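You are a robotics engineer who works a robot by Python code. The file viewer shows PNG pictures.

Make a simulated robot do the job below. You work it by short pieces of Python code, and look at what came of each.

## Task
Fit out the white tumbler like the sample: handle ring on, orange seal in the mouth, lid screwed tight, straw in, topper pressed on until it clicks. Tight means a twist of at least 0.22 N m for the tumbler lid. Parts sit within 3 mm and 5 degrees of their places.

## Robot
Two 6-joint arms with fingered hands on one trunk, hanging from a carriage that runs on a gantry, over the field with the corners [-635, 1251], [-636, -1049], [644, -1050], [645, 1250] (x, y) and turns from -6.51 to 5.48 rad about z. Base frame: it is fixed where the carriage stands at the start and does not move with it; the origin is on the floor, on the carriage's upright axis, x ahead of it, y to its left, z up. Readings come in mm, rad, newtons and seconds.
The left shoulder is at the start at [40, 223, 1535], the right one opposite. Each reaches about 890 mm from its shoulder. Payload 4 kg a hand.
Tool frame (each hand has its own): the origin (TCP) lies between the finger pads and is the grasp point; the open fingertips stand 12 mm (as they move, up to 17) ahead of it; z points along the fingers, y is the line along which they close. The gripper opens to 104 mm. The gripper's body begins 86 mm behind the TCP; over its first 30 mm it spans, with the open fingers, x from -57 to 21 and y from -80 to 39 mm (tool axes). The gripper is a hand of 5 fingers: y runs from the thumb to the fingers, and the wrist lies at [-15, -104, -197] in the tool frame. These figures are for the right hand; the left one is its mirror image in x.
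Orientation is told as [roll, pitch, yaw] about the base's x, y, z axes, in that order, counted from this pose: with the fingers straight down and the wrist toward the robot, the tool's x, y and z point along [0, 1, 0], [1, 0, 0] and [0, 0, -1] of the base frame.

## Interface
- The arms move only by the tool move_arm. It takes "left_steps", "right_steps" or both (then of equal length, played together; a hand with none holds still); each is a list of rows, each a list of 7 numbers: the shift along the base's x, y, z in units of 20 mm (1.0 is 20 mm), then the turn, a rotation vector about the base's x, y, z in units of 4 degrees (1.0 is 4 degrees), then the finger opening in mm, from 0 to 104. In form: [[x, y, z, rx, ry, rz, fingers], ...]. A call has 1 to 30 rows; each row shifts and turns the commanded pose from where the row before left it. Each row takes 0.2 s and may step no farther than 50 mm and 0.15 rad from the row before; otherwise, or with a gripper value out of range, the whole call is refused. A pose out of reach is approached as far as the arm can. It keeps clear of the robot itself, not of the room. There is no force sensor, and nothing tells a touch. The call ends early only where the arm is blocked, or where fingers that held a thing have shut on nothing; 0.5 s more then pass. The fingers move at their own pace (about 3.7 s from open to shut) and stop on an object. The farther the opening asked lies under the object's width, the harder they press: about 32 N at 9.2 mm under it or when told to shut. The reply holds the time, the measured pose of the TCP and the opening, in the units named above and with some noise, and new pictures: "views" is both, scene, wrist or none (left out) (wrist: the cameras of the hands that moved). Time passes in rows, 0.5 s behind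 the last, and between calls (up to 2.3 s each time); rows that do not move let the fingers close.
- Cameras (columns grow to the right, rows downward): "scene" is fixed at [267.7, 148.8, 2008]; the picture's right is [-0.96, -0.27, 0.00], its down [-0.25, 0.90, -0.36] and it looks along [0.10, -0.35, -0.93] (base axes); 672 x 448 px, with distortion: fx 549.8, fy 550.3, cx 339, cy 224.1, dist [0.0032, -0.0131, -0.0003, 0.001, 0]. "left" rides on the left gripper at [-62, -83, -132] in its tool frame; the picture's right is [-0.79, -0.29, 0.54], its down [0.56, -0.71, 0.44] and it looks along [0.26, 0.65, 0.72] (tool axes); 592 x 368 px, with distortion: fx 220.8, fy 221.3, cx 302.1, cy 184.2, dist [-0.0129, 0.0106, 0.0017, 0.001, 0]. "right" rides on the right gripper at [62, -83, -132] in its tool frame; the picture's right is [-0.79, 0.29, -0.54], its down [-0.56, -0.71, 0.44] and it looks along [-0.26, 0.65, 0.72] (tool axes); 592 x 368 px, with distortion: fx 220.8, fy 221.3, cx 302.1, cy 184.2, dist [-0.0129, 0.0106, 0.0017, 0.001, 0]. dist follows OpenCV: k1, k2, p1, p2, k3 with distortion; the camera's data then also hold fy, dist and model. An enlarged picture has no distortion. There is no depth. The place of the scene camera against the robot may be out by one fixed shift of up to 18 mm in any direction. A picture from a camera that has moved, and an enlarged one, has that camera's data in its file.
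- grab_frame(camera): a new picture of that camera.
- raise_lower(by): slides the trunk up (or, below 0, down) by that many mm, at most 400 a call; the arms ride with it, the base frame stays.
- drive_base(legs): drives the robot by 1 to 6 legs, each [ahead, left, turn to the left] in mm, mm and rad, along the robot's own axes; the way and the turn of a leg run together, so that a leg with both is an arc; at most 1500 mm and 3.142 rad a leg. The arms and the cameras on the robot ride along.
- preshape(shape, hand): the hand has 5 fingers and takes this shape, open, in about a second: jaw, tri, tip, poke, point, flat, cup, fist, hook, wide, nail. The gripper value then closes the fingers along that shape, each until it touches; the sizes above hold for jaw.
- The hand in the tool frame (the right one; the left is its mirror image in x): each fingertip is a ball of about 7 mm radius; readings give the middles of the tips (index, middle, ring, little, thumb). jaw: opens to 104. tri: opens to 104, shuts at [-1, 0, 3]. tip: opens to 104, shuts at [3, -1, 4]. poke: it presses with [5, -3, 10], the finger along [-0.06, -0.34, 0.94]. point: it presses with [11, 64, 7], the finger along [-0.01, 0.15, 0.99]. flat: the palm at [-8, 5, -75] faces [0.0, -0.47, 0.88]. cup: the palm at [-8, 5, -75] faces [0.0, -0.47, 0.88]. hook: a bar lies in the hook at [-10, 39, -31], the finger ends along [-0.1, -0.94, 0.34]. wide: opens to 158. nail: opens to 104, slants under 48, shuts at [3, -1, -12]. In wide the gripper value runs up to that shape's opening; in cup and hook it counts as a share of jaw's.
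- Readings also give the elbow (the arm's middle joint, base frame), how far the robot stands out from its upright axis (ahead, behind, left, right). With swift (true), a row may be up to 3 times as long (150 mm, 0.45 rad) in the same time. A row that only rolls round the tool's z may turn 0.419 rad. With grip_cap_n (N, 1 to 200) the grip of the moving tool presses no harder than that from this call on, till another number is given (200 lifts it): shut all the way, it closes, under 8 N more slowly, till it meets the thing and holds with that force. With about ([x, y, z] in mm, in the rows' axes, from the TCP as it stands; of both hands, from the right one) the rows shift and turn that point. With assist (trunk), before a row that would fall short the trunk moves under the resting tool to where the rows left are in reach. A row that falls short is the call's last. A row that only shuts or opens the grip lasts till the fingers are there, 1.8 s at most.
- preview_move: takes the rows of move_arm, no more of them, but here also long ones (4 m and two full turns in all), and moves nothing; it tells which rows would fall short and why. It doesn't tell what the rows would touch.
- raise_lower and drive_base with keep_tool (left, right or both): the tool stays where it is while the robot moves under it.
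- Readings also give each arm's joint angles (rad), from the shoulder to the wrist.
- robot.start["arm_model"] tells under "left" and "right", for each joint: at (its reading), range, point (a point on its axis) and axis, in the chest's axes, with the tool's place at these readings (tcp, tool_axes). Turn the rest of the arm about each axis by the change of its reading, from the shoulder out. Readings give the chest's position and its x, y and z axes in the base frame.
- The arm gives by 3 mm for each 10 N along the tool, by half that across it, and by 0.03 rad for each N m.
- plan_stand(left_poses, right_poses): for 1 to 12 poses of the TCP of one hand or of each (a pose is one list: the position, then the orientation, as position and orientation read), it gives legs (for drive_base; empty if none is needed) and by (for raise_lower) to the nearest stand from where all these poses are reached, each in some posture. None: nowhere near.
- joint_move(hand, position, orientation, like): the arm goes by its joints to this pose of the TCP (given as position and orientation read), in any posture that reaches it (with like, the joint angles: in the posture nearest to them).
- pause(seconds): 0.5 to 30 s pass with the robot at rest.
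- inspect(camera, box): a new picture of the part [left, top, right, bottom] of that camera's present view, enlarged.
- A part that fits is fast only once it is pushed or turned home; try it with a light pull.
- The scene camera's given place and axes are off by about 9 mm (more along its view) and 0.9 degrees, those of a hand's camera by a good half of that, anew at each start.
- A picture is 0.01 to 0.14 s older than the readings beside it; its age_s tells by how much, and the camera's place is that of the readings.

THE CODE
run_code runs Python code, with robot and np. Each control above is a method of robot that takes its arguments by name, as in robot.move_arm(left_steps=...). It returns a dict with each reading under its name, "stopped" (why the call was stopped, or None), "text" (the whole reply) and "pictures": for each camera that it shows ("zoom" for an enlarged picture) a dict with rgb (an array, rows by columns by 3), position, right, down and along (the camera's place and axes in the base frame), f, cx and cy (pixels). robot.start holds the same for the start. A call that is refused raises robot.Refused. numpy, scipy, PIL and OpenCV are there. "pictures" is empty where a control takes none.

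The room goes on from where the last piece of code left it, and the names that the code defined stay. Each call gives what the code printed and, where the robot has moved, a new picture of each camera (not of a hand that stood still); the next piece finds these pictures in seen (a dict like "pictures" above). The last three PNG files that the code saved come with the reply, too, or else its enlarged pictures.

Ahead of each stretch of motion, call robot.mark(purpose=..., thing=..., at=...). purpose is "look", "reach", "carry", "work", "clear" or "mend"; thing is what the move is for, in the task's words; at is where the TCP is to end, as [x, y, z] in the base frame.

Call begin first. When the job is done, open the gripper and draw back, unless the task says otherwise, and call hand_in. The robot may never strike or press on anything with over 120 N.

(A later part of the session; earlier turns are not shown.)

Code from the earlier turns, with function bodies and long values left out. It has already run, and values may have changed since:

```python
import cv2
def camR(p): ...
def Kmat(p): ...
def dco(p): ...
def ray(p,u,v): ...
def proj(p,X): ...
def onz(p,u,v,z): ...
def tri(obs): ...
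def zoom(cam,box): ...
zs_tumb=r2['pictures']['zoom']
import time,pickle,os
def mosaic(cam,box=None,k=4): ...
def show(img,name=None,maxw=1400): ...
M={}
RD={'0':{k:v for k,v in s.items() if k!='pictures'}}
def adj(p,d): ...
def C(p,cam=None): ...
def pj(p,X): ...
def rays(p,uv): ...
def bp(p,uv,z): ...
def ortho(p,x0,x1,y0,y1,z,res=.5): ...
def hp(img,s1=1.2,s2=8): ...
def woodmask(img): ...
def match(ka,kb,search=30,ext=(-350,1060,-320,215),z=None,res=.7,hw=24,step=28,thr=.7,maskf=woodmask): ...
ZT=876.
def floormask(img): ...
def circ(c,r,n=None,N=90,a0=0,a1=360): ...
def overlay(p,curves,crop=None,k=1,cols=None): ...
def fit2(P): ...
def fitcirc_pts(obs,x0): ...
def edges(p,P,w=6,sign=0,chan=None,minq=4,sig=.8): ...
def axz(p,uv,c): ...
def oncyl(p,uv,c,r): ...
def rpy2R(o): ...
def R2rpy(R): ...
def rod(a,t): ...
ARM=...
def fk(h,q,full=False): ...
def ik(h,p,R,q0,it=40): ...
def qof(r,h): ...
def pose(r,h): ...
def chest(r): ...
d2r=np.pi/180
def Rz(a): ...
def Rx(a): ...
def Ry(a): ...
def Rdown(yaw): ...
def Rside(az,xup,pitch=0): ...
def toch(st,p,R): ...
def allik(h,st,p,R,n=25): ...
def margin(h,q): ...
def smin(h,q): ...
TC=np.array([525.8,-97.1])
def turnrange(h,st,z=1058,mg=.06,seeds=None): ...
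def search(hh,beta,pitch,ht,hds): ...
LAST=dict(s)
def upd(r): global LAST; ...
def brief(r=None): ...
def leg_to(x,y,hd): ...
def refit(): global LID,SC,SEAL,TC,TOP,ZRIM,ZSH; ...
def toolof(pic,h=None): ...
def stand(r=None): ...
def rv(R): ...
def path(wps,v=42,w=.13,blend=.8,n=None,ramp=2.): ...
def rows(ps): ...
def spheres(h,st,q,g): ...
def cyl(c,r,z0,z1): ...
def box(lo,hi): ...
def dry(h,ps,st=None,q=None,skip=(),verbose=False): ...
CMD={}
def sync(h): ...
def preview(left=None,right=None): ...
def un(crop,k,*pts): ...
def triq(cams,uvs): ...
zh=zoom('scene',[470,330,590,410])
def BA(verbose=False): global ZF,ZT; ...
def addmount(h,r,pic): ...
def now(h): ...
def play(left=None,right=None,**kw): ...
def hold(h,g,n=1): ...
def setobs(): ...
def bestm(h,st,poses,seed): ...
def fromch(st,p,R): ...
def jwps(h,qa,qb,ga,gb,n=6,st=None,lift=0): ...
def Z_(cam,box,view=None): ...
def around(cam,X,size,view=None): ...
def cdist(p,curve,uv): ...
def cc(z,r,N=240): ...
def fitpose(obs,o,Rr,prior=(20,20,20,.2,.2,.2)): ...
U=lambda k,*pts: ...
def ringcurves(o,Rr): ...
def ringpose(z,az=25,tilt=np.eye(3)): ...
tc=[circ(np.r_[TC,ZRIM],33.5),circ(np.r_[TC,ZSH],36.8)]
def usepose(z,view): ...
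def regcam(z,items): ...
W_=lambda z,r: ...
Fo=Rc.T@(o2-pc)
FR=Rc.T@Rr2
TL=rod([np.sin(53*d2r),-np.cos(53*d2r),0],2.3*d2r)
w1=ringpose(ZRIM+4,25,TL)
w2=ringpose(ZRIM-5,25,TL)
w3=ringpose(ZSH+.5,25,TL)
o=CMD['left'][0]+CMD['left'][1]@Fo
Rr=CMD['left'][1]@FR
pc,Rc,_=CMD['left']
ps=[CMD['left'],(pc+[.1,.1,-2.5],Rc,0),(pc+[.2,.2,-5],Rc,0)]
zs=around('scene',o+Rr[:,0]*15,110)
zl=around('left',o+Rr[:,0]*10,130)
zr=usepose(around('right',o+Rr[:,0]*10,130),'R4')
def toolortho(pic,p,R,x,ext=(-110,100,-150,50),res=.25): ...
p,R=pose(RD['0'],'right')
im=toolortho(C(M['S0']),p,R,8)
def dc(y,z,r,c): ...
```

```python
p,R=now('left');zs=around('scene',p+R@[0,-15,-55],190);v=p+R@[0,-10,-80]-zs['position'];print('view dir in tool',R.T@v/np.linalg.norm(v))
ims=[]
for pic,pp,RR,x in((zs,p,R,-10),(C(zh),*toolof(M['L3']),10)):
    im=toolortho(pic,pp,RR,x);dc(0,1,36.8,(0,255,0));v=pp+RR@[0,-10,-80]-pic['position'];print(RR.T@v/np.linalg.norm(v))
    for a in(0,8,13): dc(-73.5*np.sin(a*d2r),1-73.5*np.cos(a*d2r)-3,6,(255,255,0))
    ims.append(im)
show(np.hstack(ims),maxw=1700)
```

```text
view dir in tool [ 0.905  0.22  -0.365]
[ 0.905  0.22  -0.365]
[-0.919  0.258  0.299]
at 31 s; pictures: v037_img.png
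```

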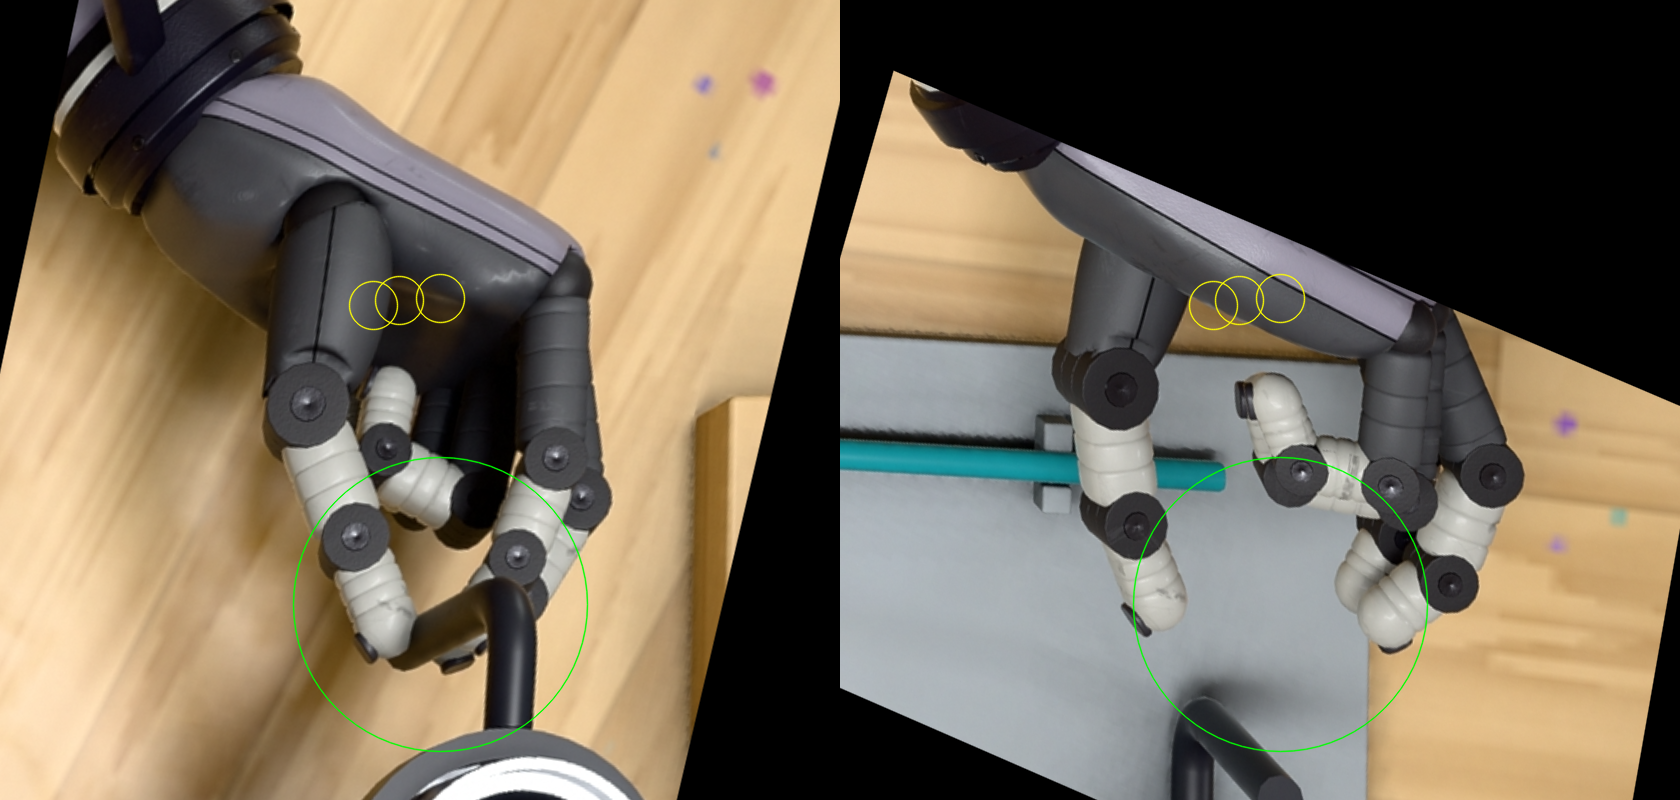

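```python
st=stand();print(st,turnrange('right',st,1063,.05),turnrange('right',st,1063,.03))
def holdpose(beta=20.5,pitch=12,ht=98,back=10):
    return np.r_[TC+back*np.array([np.cos(beta*d2r),np.sin(beta*d2r)]),ZT+ht],Rside(beta+180,-1,pitch)
print(ik('left',*toch(st,*holdpose()),qof(LAST,'left')))
q=np.array([.2,0,1.6,.3,-1.3,-.6])
for z in(1063,1090):
  for y in list(range(45,146,20))+list(range(25,-36,-10)):
    if y in(45,25): q=np.array([.2,0,1.6,.3,-1.3,-.6])
    q,e=ik('right',*toch(st,np.r_[TC,z],Rdown(st[2]+y)),q);print(z,y,q.round(2),round(e,4))
for y in(0,20,40,60): print('seal',y,ik('right',*toch(st,np.r_[SEAL,872],Rdown(st[2]+y)),[.2,0,1.6,.3,-1.3,-.6]))
for y in(0,20,40,60,80,100): print('lid',y,ik('right',*toch(st,np.r_[LID,885],Rdown(st[2]+y)),[.2,0,1.6,.3,-1.3,-.6]))
zr=usepose(around('right',np.r_[SEAL,ZT],90),'R4');L2=C(M['L2'])
sc_=[circ(np.r_[SEAL,ZT+4],29.8),circ(np.r_[SEAL,ZT+4],24.5),circ(np.r_[SEAL,ZT],29.8)]
show(overlay(zr,sc_,crop=40,k=3));show(overlay(L2,sc_,crop=40,k=3));show(overlay(C(M['L4']),sc_,crop=40,k=4))
```

```text
(np.float64(506.7), np.float64(524.7), np.float64(-74.81724344908616), np.float64(1425.1)) (100, [105, 5]) (110, [105, -5])
(array([ 0.448, -0.32 ,  0.864,  1.313, -0.601, -0.288]), np.float64(9.195457428593451e-06))
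1063 45 [ 0.56 -0.12  1.55  0.32 -1.61 -0.65] 0.0
1063 65 [ 0.64 -0.06  1.43  0.53 -1.73 -0.93] 0.0
1063 85 [ 0.76 -0.03  1.23  0.64 -1.85 -1.23] 0.0
1063 105 [ 0.9  -0.04  0.97  0.65 -1.95 -1.57] 0.0
1063 125 [ 1.1  -0.08  0.56  0.56 -1.97 -1.97] 0.0
1063 145 [ 1.27 -0.12  0.2   0.42 -1.94 -2.34] 0.1597
1063 25 [ 0.49 -0.21  1.61  0.05 -1.51 -0.38] 0.0
1063 15 [ 0.47 -0.26  1.61 -0.1  -1.46 -0.24] 0.0
1063 5 [ 0.46 -0.31  1.6  -0.25 -1.41 -0.09] 0.0001
1063 -5 [ 0.46 -0.35  1.57 -0.41 -1.38  0.08] 0.0001
1063 -15 [ 0.46 -0.39  1.52 -0.55 -1.36  0.26] 0.0
1063 -25 [ 0.47 -0.4   1.47 -0.68 -1.36  0.46] 0.0272
1063 -35 [ 0.49 -0.4   1.4  -0.8  -1.39  0.66] 0.0665
1090 45 [ 0.59 -0.12  1.59  0.32 -1.68 -0.63] 0.0001
1090 65 [ 0.67 -0.06  1.47  0.54 -1.79 -0.89] 0.0
1090 85 [ 0.78 -0.03  1.28  0.66 -1.9  -1.19] 0.0
1090 105 [ 0.91 -0.04  1.03  0.67 -2.01 -1.52] 0.0041
1090 125 [ 1.08 -0.08  0.68  0.58 -2.01 -1.91] 0.0607
1090 145 [ 1.23 -0.12  0.38  0.42 -2.01 -2.29] 0.0928
1090 25 [ 0.53 -0.22  1.65  0.04 -1.58 -0.37] 0.0001
1090 15 [ 0.51 -0.27  1.65 -0.11 -1.53 -0.24] 0.0
1090 5 [ 0.5  -0.32  1.63 -0.26 -1.48 -0.09] 0.0001
1090 -5 [ 0.49 -0.36  1.6  -0.41 -1.45  0.06] 0.0001
1090 -15 [ 0.49 -0.4   1.56 -0.56 -1.43  0.24] 0.0001
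1090 -25 [ 0.5  -0.4   1.5  -0.69 -1.43  0.42] 0.0555
1090 -35 [ 0.52 -0.4   1.44 -0.81 -1.45  0.62] 0.0951
seal 0 (array([ 0.315,  0.007,  1.23 ,  0.009, -0.9  , -0.003]), np.float64(6.509273742182653e-05))
seal 20 (array([ 0.355,  0.085,  1.221,  0.35 , -0.983, -0.46 ]), np.float64(1.2498341540259988e-05))
seal 40 (array([ 0.444,  0.147,  1.115,  0.615, -1.114, -0.879]), np.float64(8.538560922482815e-05))
seal 60 (array([ 0.592,  0.176,  0.887,  0.764, -1.259, -1.285]), np.float64(3.534940080834816e-05))
lid 0 (array([ 0.519,  0.506,  0.805,  0.729, -0.806, -0.484]), np.float64(1.3526116862397943e-05))
lid 20 (array([ 0.752,  0.538,  0.441,  1.003, -0.926, -1.134]), np.float64(0.019351522606362567))
lid 40 (array([ 1.012,  0.529,  0.035,  1.019, -1.114, -1.668]), np.float64(0.18300201167861063))
lid 60 (array([ 1.04 ,  0.508,  0.035,  0.921, -1.375, -1.95 ]), np.float64(0.34452056463618724))
lid 80 (array([ 1.055,  0.474,  0.052,  0.758, -1.602, -2.248]), np.float64(0.4925989485093265))
lid 100 (array([ 1.045,  0.432,  0.097,  0.565, -1.768, -2.554]), np.float64(0.5985735112129338))
at 31 s; pictures: v038_img.png, v039_img.png, v040_img.png
```

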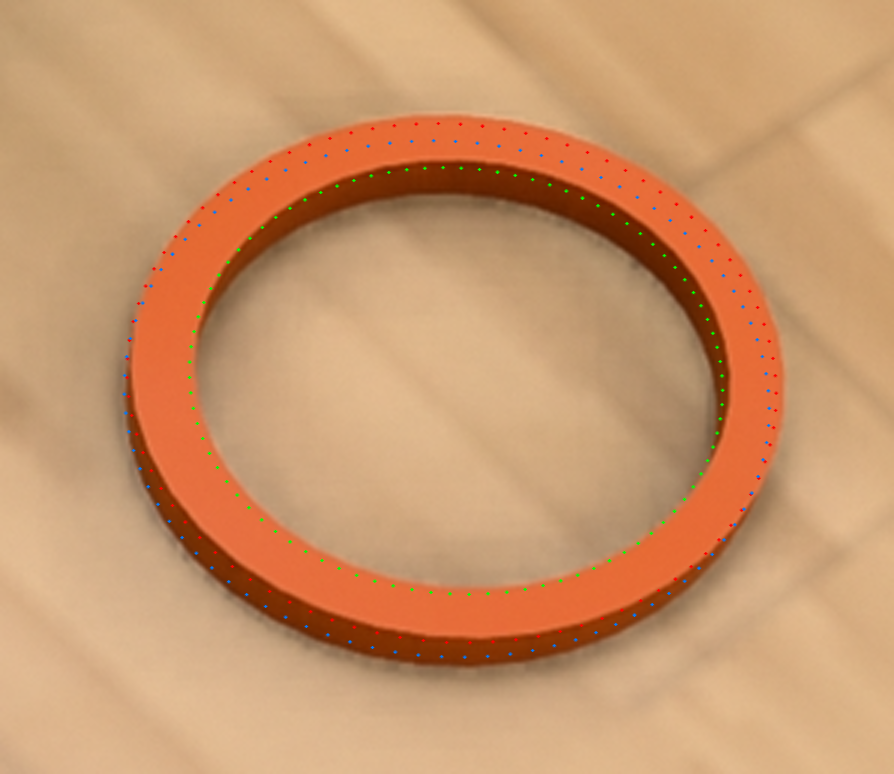

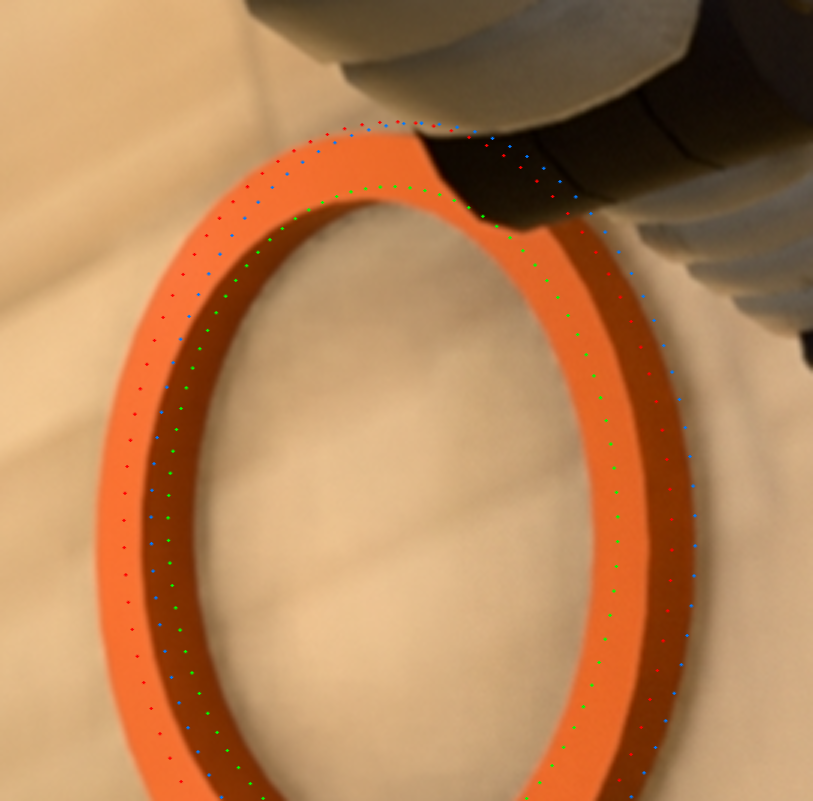

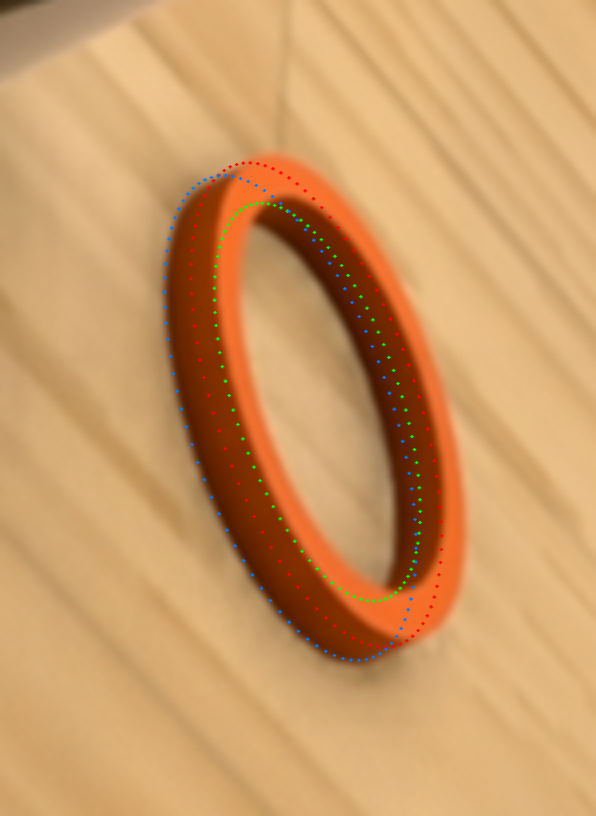

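```python
SEAL=fit2(bp(C(zs_tumb),np.array([(458,328),(527,261),(595,328),(527,395)],float),ZT+7))[:2];print(SEAL)
robot.mark(purpose='reach',thing='orange seal',at=[float(SEAL[0]),float(SEAL[1]),ZT+12])
r=upd(robot.preshape(shape='tri',hand='right'));sync('right')
pc,Rc,_=CMD['left'];hp_,hR=holdpose();pre=holdpose(back=72,ht=104,beta=22)
pre=(np.r_[pc[:2],pre[0][2]],pre[1]);ease=pc+[-1.3,-.7,.8]
pl=[CMD['left'],(ease,Rc,10),(ease,Rc,20),(ease,Rc,28),(ease,Rc,34)]+path([(ease,Rc,34),(*pre,96)],n=11)[1:]
Rs=Rdown(-35);over=np.r_[SEAL,ZT+36]
pr=path([CMD['right'],(over+[-10,5,50],Rs,74),(over,Rs,70,.6)],n=15)
dry('left',pl);dry('right',pr)
r=play(left=pl,right=pr);print(r['right_fingertips'],r['left_fingertips'])
zs=around('scene',np.r_[TC+[20,10],ZSH],130);zl=around('left',np.r_[TC,ZSH],130);zr=around('right',np.r_[SEAL,ZT+15],130)
sc_=[circ(np.r_[SEAL,ZT+7],29.8),circ(np.r_[SEAL,ZT+7],24.5),circ(np.r_[SEAL,ZT],29.8)]
show(overlay(zs,tc[:1]+[circ(np.r_[TC,ZSH+11],41.5)],k=1.3));show(overlay(zl,tc,k=1.6));show(overlay(zr,sc_,k=1.6))
```

```text
[ 395.818 -113.616]
left 15 rows; ik err 0.0001 margin 0.16 dq 0.12 q [ 0.3  -0.24  1.16  1.2  -0.69 -0.09] {'tumbler': (31.9, 'middle', 1), 'table': (7.4, 'wrist', 0), 'board': (31.4, 'little', 15), 'sample': (44.6, 'kn', 15)}
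right 15 rows; ik err 0.0000 margin 0.35 dq 0.12 q [ 0.42  0.15  1.22  0.6  -1.18 -0.82] {'tumbler': (34.5, 'kn', 15), 'table': (25.0, 'index', 15)}
left at [593.9 -63.1 968.9] err [ 0.6  -0.34  4.49] rot err mrad [-78.5 103.1  25.9] open 82.1 q [ 0.318 -0.201  1.056  1.532 -0.684 -0.314]
right at [ 396.9 -112.3  897. ] err [1.07 1.28 0.56] rot err mrad [ 2.8 -3.3  2.7] open 72.3 q [ 0.422  0.154  1.225  0.602 -1.187 -0.822]
t 35.5 stopped None chest [506.8, 524.7, 1425.1] {"left joints allow a turn about the tool's z of": [0.175, 0.0], "right joints allow a turn about the tool's z of": [2.443, -0.698]}
[[8.8, 42.4, 3.7], [-9.8, 42.1, 4.2], [-26.4, -8.0, -54.9], [-41.9, -9.8, -62.0], [-0.6, -43.9, 3.5]] [[-10.3, 47.7, 4.1], [10.2, 48.3, 4.3], [26.2, -7.1, -54.6], [42.1, -10.8, -62.0], [0.3, -48.5, 3.5]]
at 36 s; pictures: scene, right, left, v041_img.png, v042_img.png, v043_img.png
```

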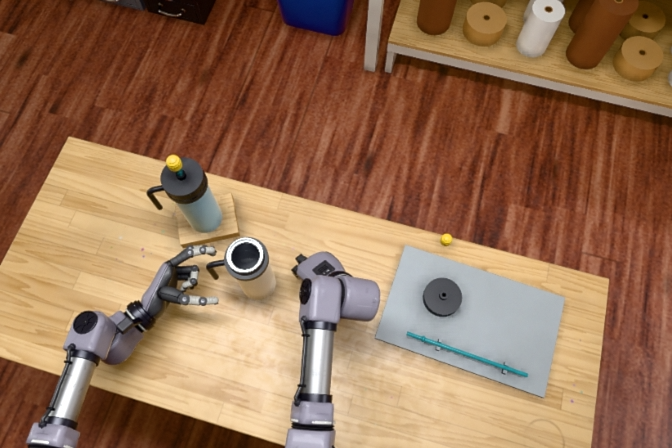

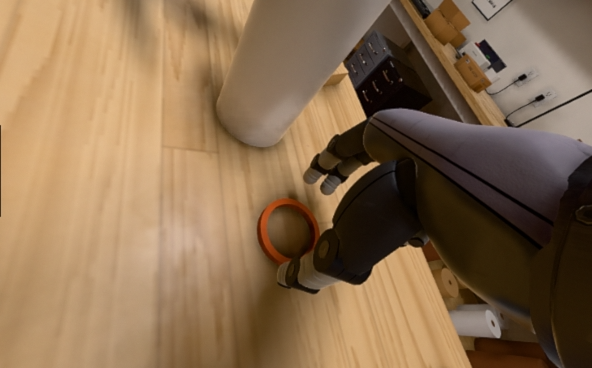

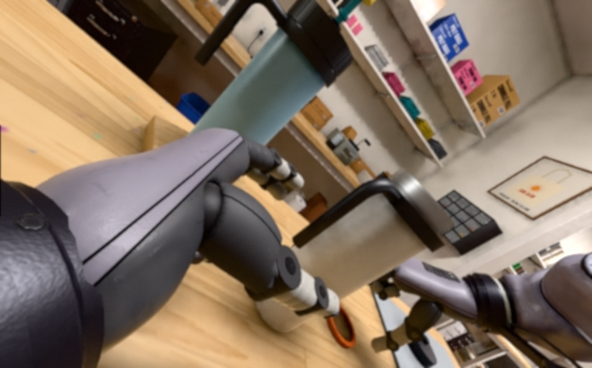

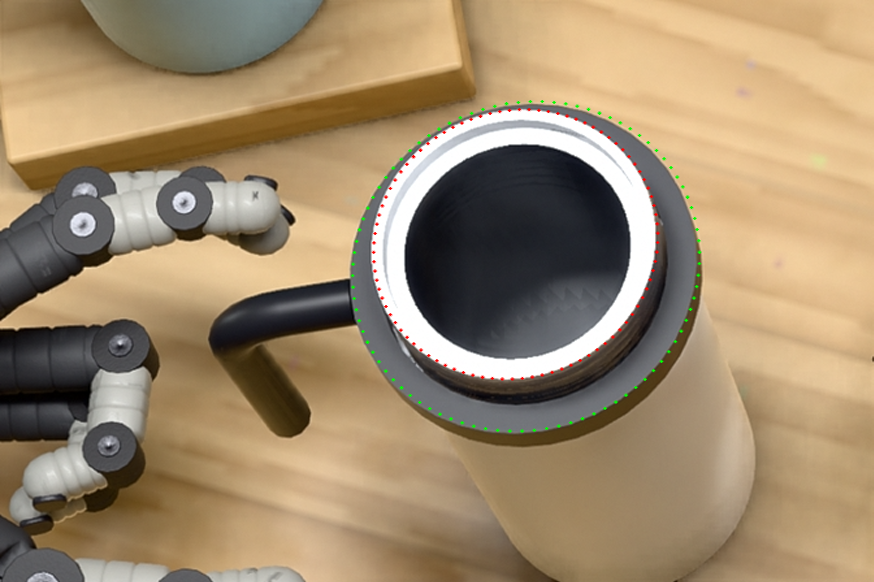

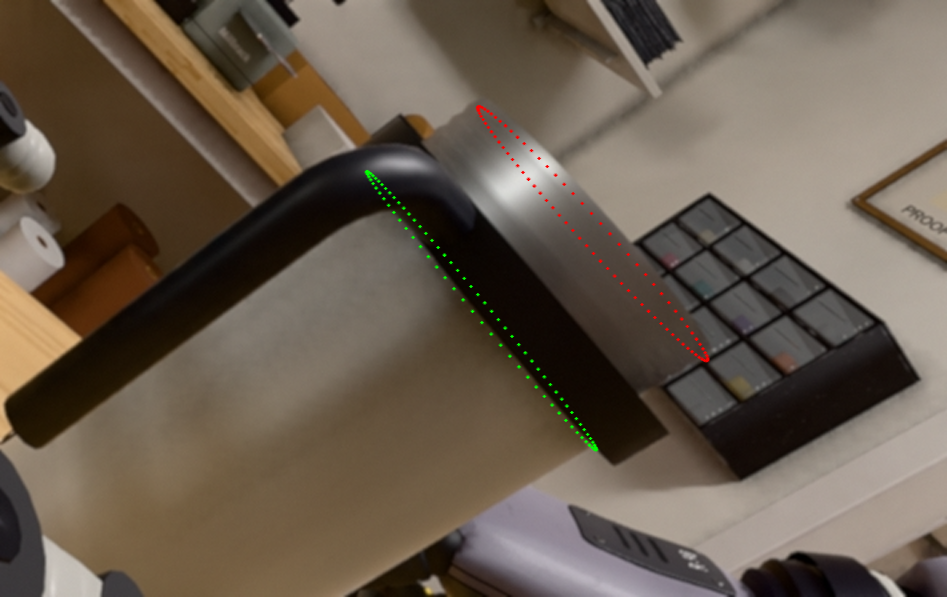

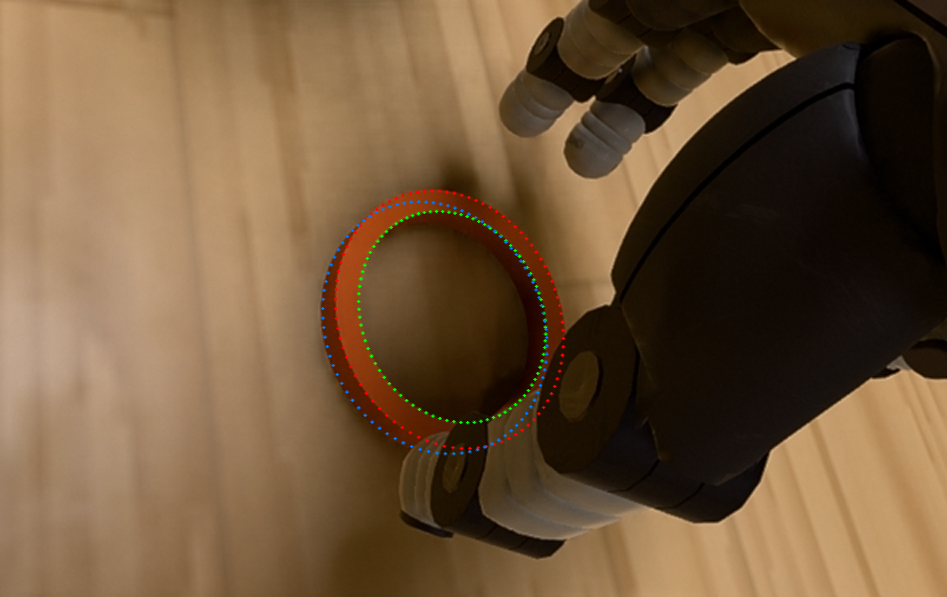

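```python
print(r['text']);print(np.array(rows(pl)).round(2))
print(robot.preview_move(left_steps=[[0,0,0,0,0,0,96]])['text'])
p,R=now('left');print(p+np.array(r['left_fingertips'])@R.T);print(CMD['left'][0]+np.array(r['left_fingertips'])@CMD['left'][1].T)
```

```text
t: 35.5
left_position: [593.9, -62.9, 968.5]
left_orientation: [-1.486, -0.033, -1.158]
left_opening: 82.1
left_shape: tri
left_fingertips: [[-10.3, 47.7, 4.1], [10.2, 48.3, 4.3], [26.2, -7.1, -54.6], [42.1, -10.8, -62.0], [0.3, -48.5, 3.5]]
left_joint angles: [0.318, -0.201, 0.0, 1.056, 1.532, -0.684, -0.314]
left_elbow: [703.2, 397.0, 1110.2]
right_position: [397.4, -112.3, 896.8]
right_orientation: [0.005, -0.002, -0.608]
right_opening: 72.3
right_shape: tri
right_fingertips: [[8.8, 42.4, 3.7], [-9.8, 42.1, 4.2], [-26.4, -8.0, -54.9], [-41.9, -9.8, -62.0], [-0.6, -43.9, 3.5]]
right_joint angles: [0.422, 0.154, 0.0, 1.225, 0.602, -1.187, -0.822]
right_elbow: [294.6, 253.7, 1123.8]
left joints allow a turn about the tool's z of: [0.175, 0.0]
right joints allow a turn about the tool's z of: [2.443, -0.698]
trunk travel left (down, up): [-597.0, 203.0]
robot x, y, heading: [506.8, 523.9, -1.306]
stands out: [657.0, 94.0, 288.0, 404.0]
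chest position: [506.8, 524.7, 1425.1]
chest axes: [[0.2619, -0.9651, 0.0], [0.9651, 0.2619, 0.0], [0.0, 0.0, 1.0]]
[[-0.06 -0.04  0.04  0.    0.    0.   10.  ]
 [ 0.    0.    0.    0.    0.    0.   20.  ]
 [ 0.    0.    0.    0.    0.    0.   28.  ]
 [ 0.    0.    0.    0.    0.    0.   34.  ]
 [ 0.    0.   -0.01  0.1  -0.14 -0.04 36.02]
 [ 0.01  0.   -0.04  0.27 -0.36 -0.1  41.4 ]
 [ 0.01  0.   -0.05  0.34 -0.45 -0.12 48.14]
 [ 0.01  0.   -0.05  0.34 -0.45 -0.12 54.89]
 [ 0.01  0.   -0.05  0.34 -0.45 -0.12 61.63]
 [ 0.01  0.   -0.05  0.34 -0.45 -0.12 68.37]
 [ 0.01  0.   -0.05  0.34 -0.45 -0.12 75.11]
 [ 0.01  0.   -0.05  0.34 -0.45 -0.12 81.86]
 [ 0.01  0.   -0.05  0.34 -0.45 -0.12 88.6 ]
 [ 0.01  0.   -0.04  0.27 -0.36 -0.1  93.98]
 [ 0.    0.   -0.01  0.1  -0.14 -0.04 96.  ]]
every row is in reach
left fingertips at the last pose, as now bent (base frame): [[609.0, -112.0, 979.0], [611.0, -113.0, 960.0], [643.0, -35.0, 947.0], [649.0, -29.0, 931.0], [569.0, -16.0, 965.0]]
[[ 608.359 -108.469  980.391]
 [ 610.257 -109.018  959.977]
 [ 643.243  -34.571  947.178]
 [ 649.939  -28.149  931.842]
 [ 571.362  -20.08   966.76 ]]
[[ 605.505 -109.289  973.66 ]
 [ 609.5   -108.322  953.566]
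 [ 645.249  -34.128  950.162]
 [ 653.639  -26.747  936.148]
 [ 572.055  -19.049  963.416]]
at 36 s; pictures: scene
```

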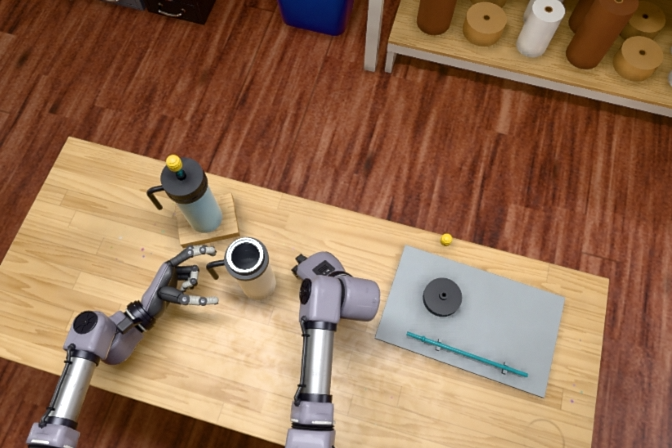

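```python
sync('left');sync('right')
pl=path([CMD['left'],(*holdpose(back=48,ht=98,beta=21),96),(*holdpose(),92)],n=9)
gs=np.r_[SEAL,ZT+11.2]+Rs[:,0]*.5
pr=path([CMD['right'],(gs,Rs,67)],n=9)
dry('left',pl);dry('right',pr)
r=play(left=pl,right=pr);print(r['right_fingertips'],r['left_fingertips'])
def tipc(h,z,idx=(0,1,4)):
    p,R=now(h);t=p+np.array(LAST[h+'_fingertips'])@R.T;return [circ(t[i],7,t[i]-z['position'],N=30) for i in idx]
zs=around('scene',np.r_[TC+[30,15],ZSH-30],170);zl=around('left',np.r_[SEAL,ZT+15],130);zr=around('right',np.r_[SEAL,ZT+10],110)
show(overlay(zs,tc[:1]+[circ(np.r_[TC,ZSH+11],41.5)],k=1.3));show(overlay(zl,sc_+tipc('right',zl),k=1.6));show(overlay(zr,sc_+tipc('right',zr),k=1.8))
```

```text
left 9 rows; ik err 0.0000 margin 0.08 dq 0.07 q [ 0.45 -0.32  0.86  1.31 -0.6  -0.29] {'tumbler': (9.2, 'index', 9), 'sample': (41.2, 'kn', 3), 'board': (28.6, 'kn', 5), 'table': (43.0, 'little', 9)}
right 9 rows; ik err 0.0001 margin 0.55 dq 0.01 q [ 0.44  0.15  1.12  0.61 -1.11 -0.87] {'table': (0.2, 'index', 9), 'tumbler': (33.0, 'kn', 0)}
left at [594.  -63.1 969. ] err [64.82 30.57 10.52] rot err mrad [-76.8 104.2  51.7] open 95.1 q [ 0.318 -0.201  1.056  1.532 -0.684 -0.314]
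right at [ 396.6 -111.8  892.8] err [ 0.47  1.45 21.14] rot err mrad [ 2.4 -3.7  1.4] open 71.6 q [ 0.424  0.154  1.21   0.606 -1.176 -0.829]
t 36.4 stopped None chest [506.8, 524.7, 1425.1] {'left hand out of reach, approached as far as the arm can': "row 2 (row 2: the arm would meet the robot's body; short by 7.0 mm and 0.035 rad)", "left joints allow a turn about the tool's z of": [0.175, 0.0], "right joints allow a turn about the tool's z of": [2.443, -0.698]}
[[8.8, 42.4, 3.7], [-9.8, 42.1, 4.2], [-26.1, -6.8, -55.5], [-43.0, -10.0, -61.0], [-0.2, -42.8, 3.5]] [[-11.0, 53.7, 4.5], [10.0, 55.1, 3.9], [26.2, -7.1, -54.6], [42.1, -10.8, -62.0], [-0.8, -55.8, 1.9]]
at 36 s; pictures: scene, right, left, v044_img.png, v045_img.png, v046_img.png
```

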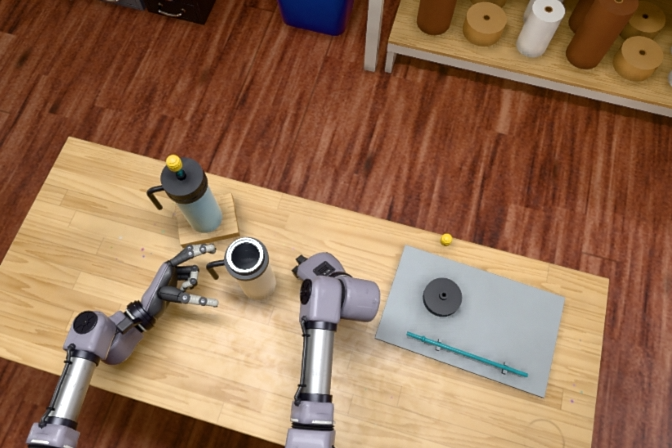

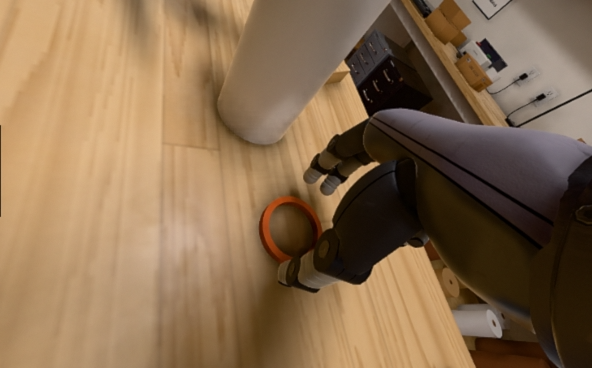

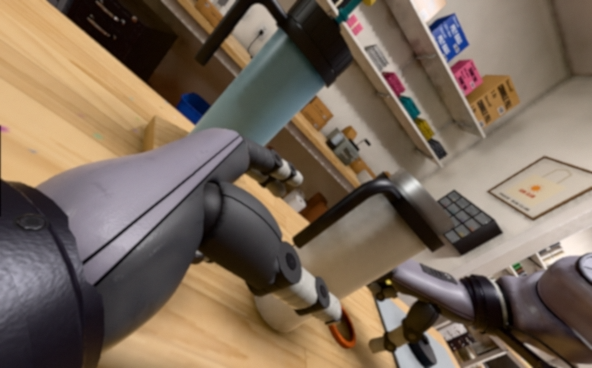

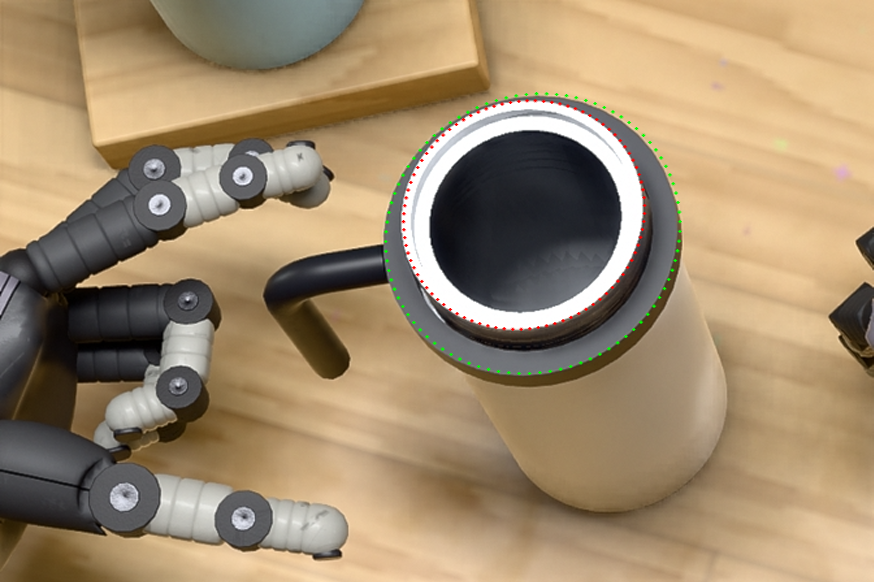

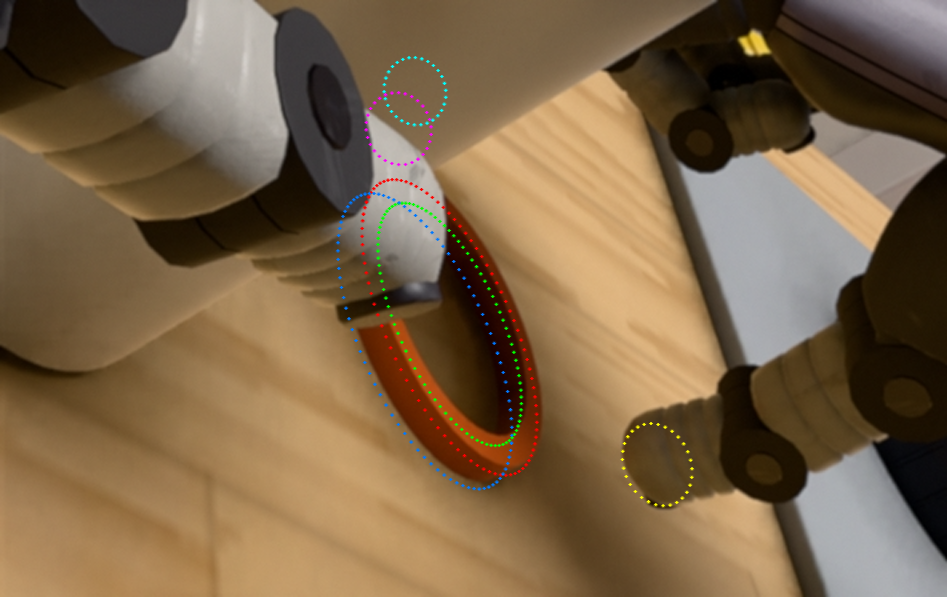

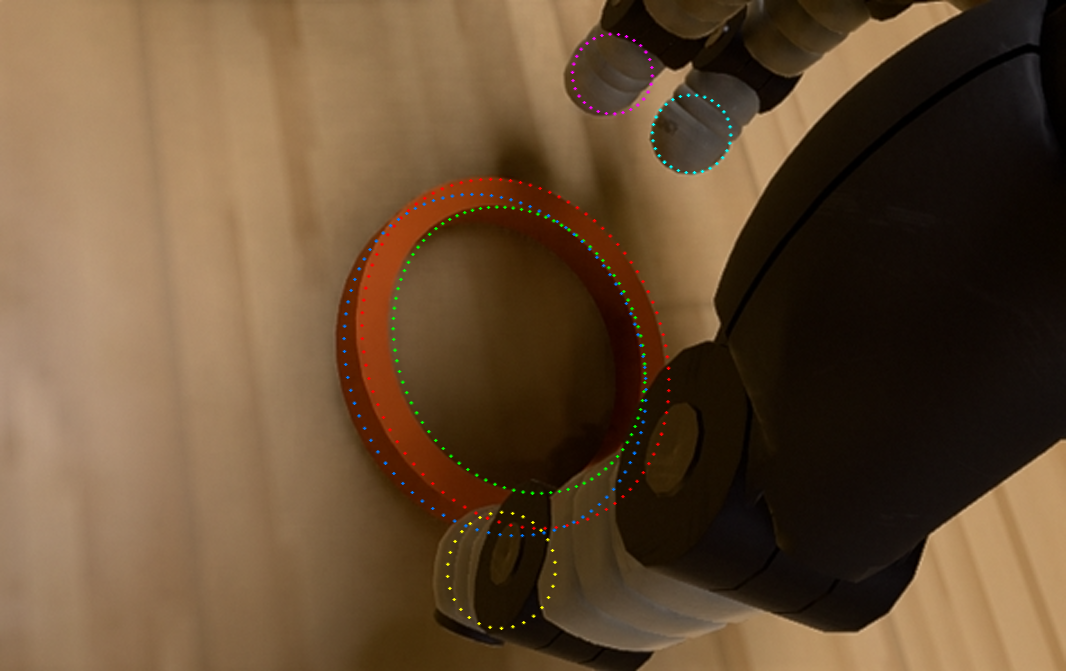

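```python
import re
sync('left');sync('right')
def probe(h,q1,q3=1.0):
    q0=qof(LAST,h);qa=np.array([q1,-.05,q3,q0[3],q0[4],q0[5]]);st=stand();q2s=np.arange(-.12,-.401,-.02)
    qs=[q0+np.array([0,.1,0,0,0,0])]+[q0+(qa-q0)*t for t in(.33,.66,1)]+[np.r_[q1,v,qa[2:]] for v in q2s]
    t=robot.preview_move(**{h+'_steps':rows([CMD[h]]+[(*fromch(st,*fk(h,q)),CMD[h][2]) for q in qs])})['text']
    m=re.search(r'rows? (\d+)',t);return (q2s[int(m.group(1))-5].round(2) if m and 'every row' not in t else None),t[:230]
for q1 in(.1,.2,.32,.45,.55,.65,.75,.85,1.0): print(q1,*probe('left',q1,.8))
```

```text
0.1 -0.22 left hand would fall short: row 10, 11, 12, 13, 14, 15, 16, 17, 18, 19 (row 10: the arm would meet the robot's body; short by 17.0 mm and 0.017 rad; no clear posture reaches the last pose from here; with assist the robot looks for
0.2 -0.2 left hand would fall short: row 9, 10, 11, 12, 13, 14, 15, 16, 17, 18, 19 (row 9: the arm would meet the robot's body; short by 6.0 mm and 0.0 rad; no clear posture reaches the last pose from here; with assist the robot looks for 
0.32 -0.22 left hand would fall short: row 10, 11, 12, 13, 14, 15, 16, 17, 18, 19 (row 10: the arm would meet the robot's body; short by 17.0 mm and 0.017 rad; no clear posture reaches the last pose from here; with assist the robot looks for
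0.45 -0.26 left hand would fall short: row 12, 13, 14, 15, 16, 17, 18, 19 (row 12: the arm would meet the robot's body; short by 11.0 mm and 0.017 rad; no clear posture reaches the last pose from here; with assist the robot looks for a place
0.55 -0.3 left hand would fall short: row 14, 15, 16, 17, 18, 19 (row 14: the arm would meet the robot's body; short by 10.0 mm and 0.017 rad; no clear posture reaches the last pose from here; with assist the robot looks for a place from wh
0.65 -0.34 left hand would fall short: row 16, 17, 18, 19 (row 16: the arm would meet the robot's body; short by 16.0 mm and 0.017 rad; the last pose is in reach with the trunk moved by -550.0 mm; with assist the robot looks for a place from
0.75 -0.36 left hand would fall short: row 17, 18, 19 (row 17: the arm would meet the robot's body; short by 7.0 mm and 0.017 rad; the last pose is in reach with the trunk moved by -450.0 mm; with assist the robot looks for a place from whic
0.85 -0.4 left hand would fall short: row 19 (row 19: the arm would meet the robot's body; short by 13.0 mm and 0.017 rad; the last pose is in reach with the trunk moved by -350.0 mm; with assist the robot looks for a place from which the r
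1.0 None every row is in reach
left fingertips at the last pose, as now bent (base frame): [[492.0, -258.0, 1374.0], [493.0, -269.0, 1356.0], [537.0, -208.0, 1311.0], [544.0, -211.0, 1294.0], [467.0, -168.0, 1316.0]]
at 36 s; pictures: scene
```

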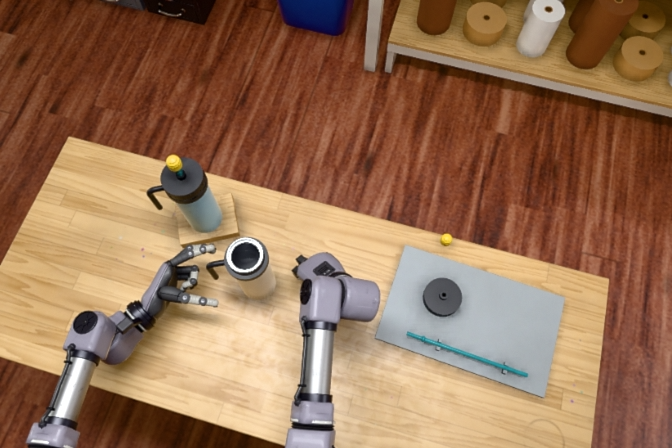

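```python
def q2min(q1): return np.interp(q1,[.28,.45,.55,.65,.75,.85,.93],[-.19,-.24,-.28,-.315,-.35,-.38,-.4])
def margin(h,q): m=ARM[h]['rng'];return min(np.minimum(q-m[:,0],m[:,1]-q).min(),2*(q[1]-q2min(q[0])))
def turnrange(h,st,z=1063,mg=.03,seeds=None,step=5):
    best=(0,)
    for si,(y0,seed) in enumerate(seeds or [(55,[.5,0,1.4,.3,-1.5,-.8]),(55,[.5,.2,1.2,-2.4,1.4,2.1])]):
        q0,e=ik(h,*toch(st,np.r_[TC,z],Rdown(st[2]+y0)),seed)
        if e>1e-3 or margin(h,q0)<mg: continue
        lim=[]
        for sg in(1,-1):
            q=q0;y=y0
            while abs(y)<250:
                q2,e=ik(h,*toch(st,np.r_[TC,z],Rdown(st[2]+y+sg*step)),q,15)
                if e>1e-3 or margin(h,q2)<mg or q2[2]<.4: break
                q=q2;y+=sg*step
            lim.append(y)
        best=max(best,(lim[0]-lim[1],lim,si))
    return best
t0=time.time();resu=[];hpz=holdpose()
for hd in(-88,-80,-72,-64,-56):
  for fw in(400,480,540,590,630,670,700):
    for lat in(-80,-110,-135,-160,-185):
      for zc in(1300,1340,1380,1420,1460,1500,1540,1580):
        c=np.r_[TC,0]-Rz(hd)@[fw,lat,0]; st=(c[0],c[1],hd,zc)
        if c[0]>635: continue
        qh,e=ik('left',*toch(st,*hpz),[.4,-.2,.7,1.5,-.8,-.6],25)
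        if e>1e-3 or margin('left',qh)<.04 or qh[2]<.42: continue
        tr=turnrange('right',st);sd=[.3,.2,1.2,.3,-1,-.3]
        yaws=lambda p:[(p,Rdown(hd+y)) for y in(-30,10)]
        resu.append((tr,hd,fw,lat,zc,c[:2].round(),'hold',qh.round(2),'lid',bestm('right',st,yaws(np.r_[LID,885]),sd)))
resu.sort(key=lambda r:-r[0][0])
for r in resu[:30]: print(*r)
print(time.time()-t0,turnrange('right',stand()))
```

```text
(190, [95, -95], 0) -64 670 -185 1300 [392. 586.] hold [ 0.8  -0.34  0.67  1.16 -0.74 -0.04] lid 0.87
(160, [80, -80], 0) -72 700 -185 1300 [479. 626.] hold [ 0.86 -0.36  0.56  1.21 -0.57 -0.08] lid 0.4
(155, [80, -75], 0) -72 700 -160 1300 [456. 618.] hold [ 0.78 -0.33  0.71  1.12 -0.63  0.02] lid 0.53
(135, [95, -40], 0) -64 670 -160 1300 [370. 575.] hold [ 0.75 -0.32  0.78  1.12 -0.8   0.01] lid 0.86
(115, [80, -35], 0) -72 700 -135 1300 [432. 610.] hold [ 0.74 -0.3   0.8   1.09 -0.68  0.07] lid 0.62
(110, [145, 35], 1) -72 540 -80 1500 [429. 441.] hold [ 0.34 -0.16  0.82  1.6  -0.76 -0.54] lid 0.81
(110, [115, 5], 0) -64 630 -160 1380 [387. 539.] hold [ 0.7  -0.28  0.6   1.36 -0.76 -0.3 ] lid 0.93
(100, [135, 35], 1) -72 480 -80 1540 [448. 384.] hold [ 0.23 -0.15  0.81  1.71 -0.78 -0.7 ] lid 0.85
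(100, [130, 30], 1) -64 400 -110 1580 [443. 311.] hold [ 0.29 -0.16  0.49  1.82 -0.93 -0.99] lid 0.85
(100, [135, 35], 1) -64 480 -80 1540 [381. 369.] hold [ 0.39 -0.12  0.56  1.72 -0.92 -0.78] lid 0.9
(100, [95, -5], 0) -64 670 -135 1300 [347. 564.] hold [ 0.71 -0.28  0.86  1.12 -0.85  0.05] lid 0.85
(100, [95, -5], 0) -64 670 -135 1340 [347. 564.] hold [ 0.85 -0.24  0.49  1.39 -0.78 -0.27] lid 0.93
(95, [130, 35], 1) -88 540 -80 1540 [581. 445.] hold [ 0.38 -0.16  0.49  2.23 -0.64 -1.15] lid -1
(95, [130, 35], 1) -80 400 -80 1580 [529. 311.] hold [ 0.01 -0.16  0.88  1.96 -0.74 -0.98] lid 0.69
(95, [130, 35], 1) -72 400 -80 1580 [472. 308.] hold [ 0.09 -0.14  0.8   1.83 -0.84 -0.89] lid 0.88
(95, [130, 35], 0) -72 590 -135 1460 [466. 506.] hold [ 0.55 -0.24  0.6   1.6  -0.67 -0.58] lid 0.67
(95, [130, 35], 1) -64 400 -80 1580 [416. 297.] hold [ 0.22 -0.12  0.64  1.77 -0.95 -0.89] lid 0.82
(95, [130, 35], 1) -64 590 -80 1380 [333. 468.] hold [ 0.4  -0.2   1.15  1.19 -0.93 -0.02] lid 0.91
(95, [125, 30], 1) -64 590 -110 1420 [360. 481.] hold [ 0.49 -0.22  0.86  1.33 -0.85 -0.26] lid 1.01
(95, [115, 20], 0) -64 630 -135 1380 [365. 528.] hold [ 0.65 -0.25  0.72  1.31 -0.81 -0.22] lid 1.01
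(95, [120, 25], 1) -56 540 -135 1460 [330. 426.] hold [ 0.58 -0.21  0.55  1.48 -0.94 -0.53] lid 0.88
(95, [130, 35], 1) -56 590 -80 1380 [256. 437.] hold [ 0.53 -0.16  0.96  1.29 -1.05 -0.13] lid 0.71
(90, [80, -10], 0) -80 700 -110 1340 [507. 611.] hold [ 0.64 -0.29  0.85  1.11 -0.55  0.03] lid -1
(90, [120, 30], 1) -72 590 -110 1460 [442. 498.] hold [ 0.49 -0.21  0.71  1.53 -0.7  -0.48] lid 0.73
(90, [110, 20], 0) -72 630 -135 1420 [454. 544.] hold [ 0.63 -0.25  0.59  1.51 -0.65 -0.44] lid 0.63
(90, [80, -10], 0) -72 700 -110 1300 [408. 603.] hold [ 0.7  -0.27  0.87  1.09 -0.72  0.1 ] lid 0.7
(90, [80, -10], 0) -72 700 -110 1340 [408. 603.] hold [ 0.82 -0.22  0.56  1.38 -0.67 -0.21] lid 0.56
(90, [125, 35], 1) -64 540 -80 1460 [355. 423.] hold [ 0.34 -0.17  0.98  1.39 -0.9  -0.31] lid 0.96
(90, [125, 35], 1) -64 590 -80 1420 [333. 468.] hold [ 0.47 -0.17  0.92  1.35 -0.89 -0.22] lid 0.95
(90, [95, 5], 0) -64 670 -110 1300 [325. 553.] hold [ 0.68 -0.24  0.92  1.13 -0.89  0.07] lid 0.83
8.251505374908447 (95, [115, 20], 1)
at 36 s; pictures: none, as the robot has not moved
```

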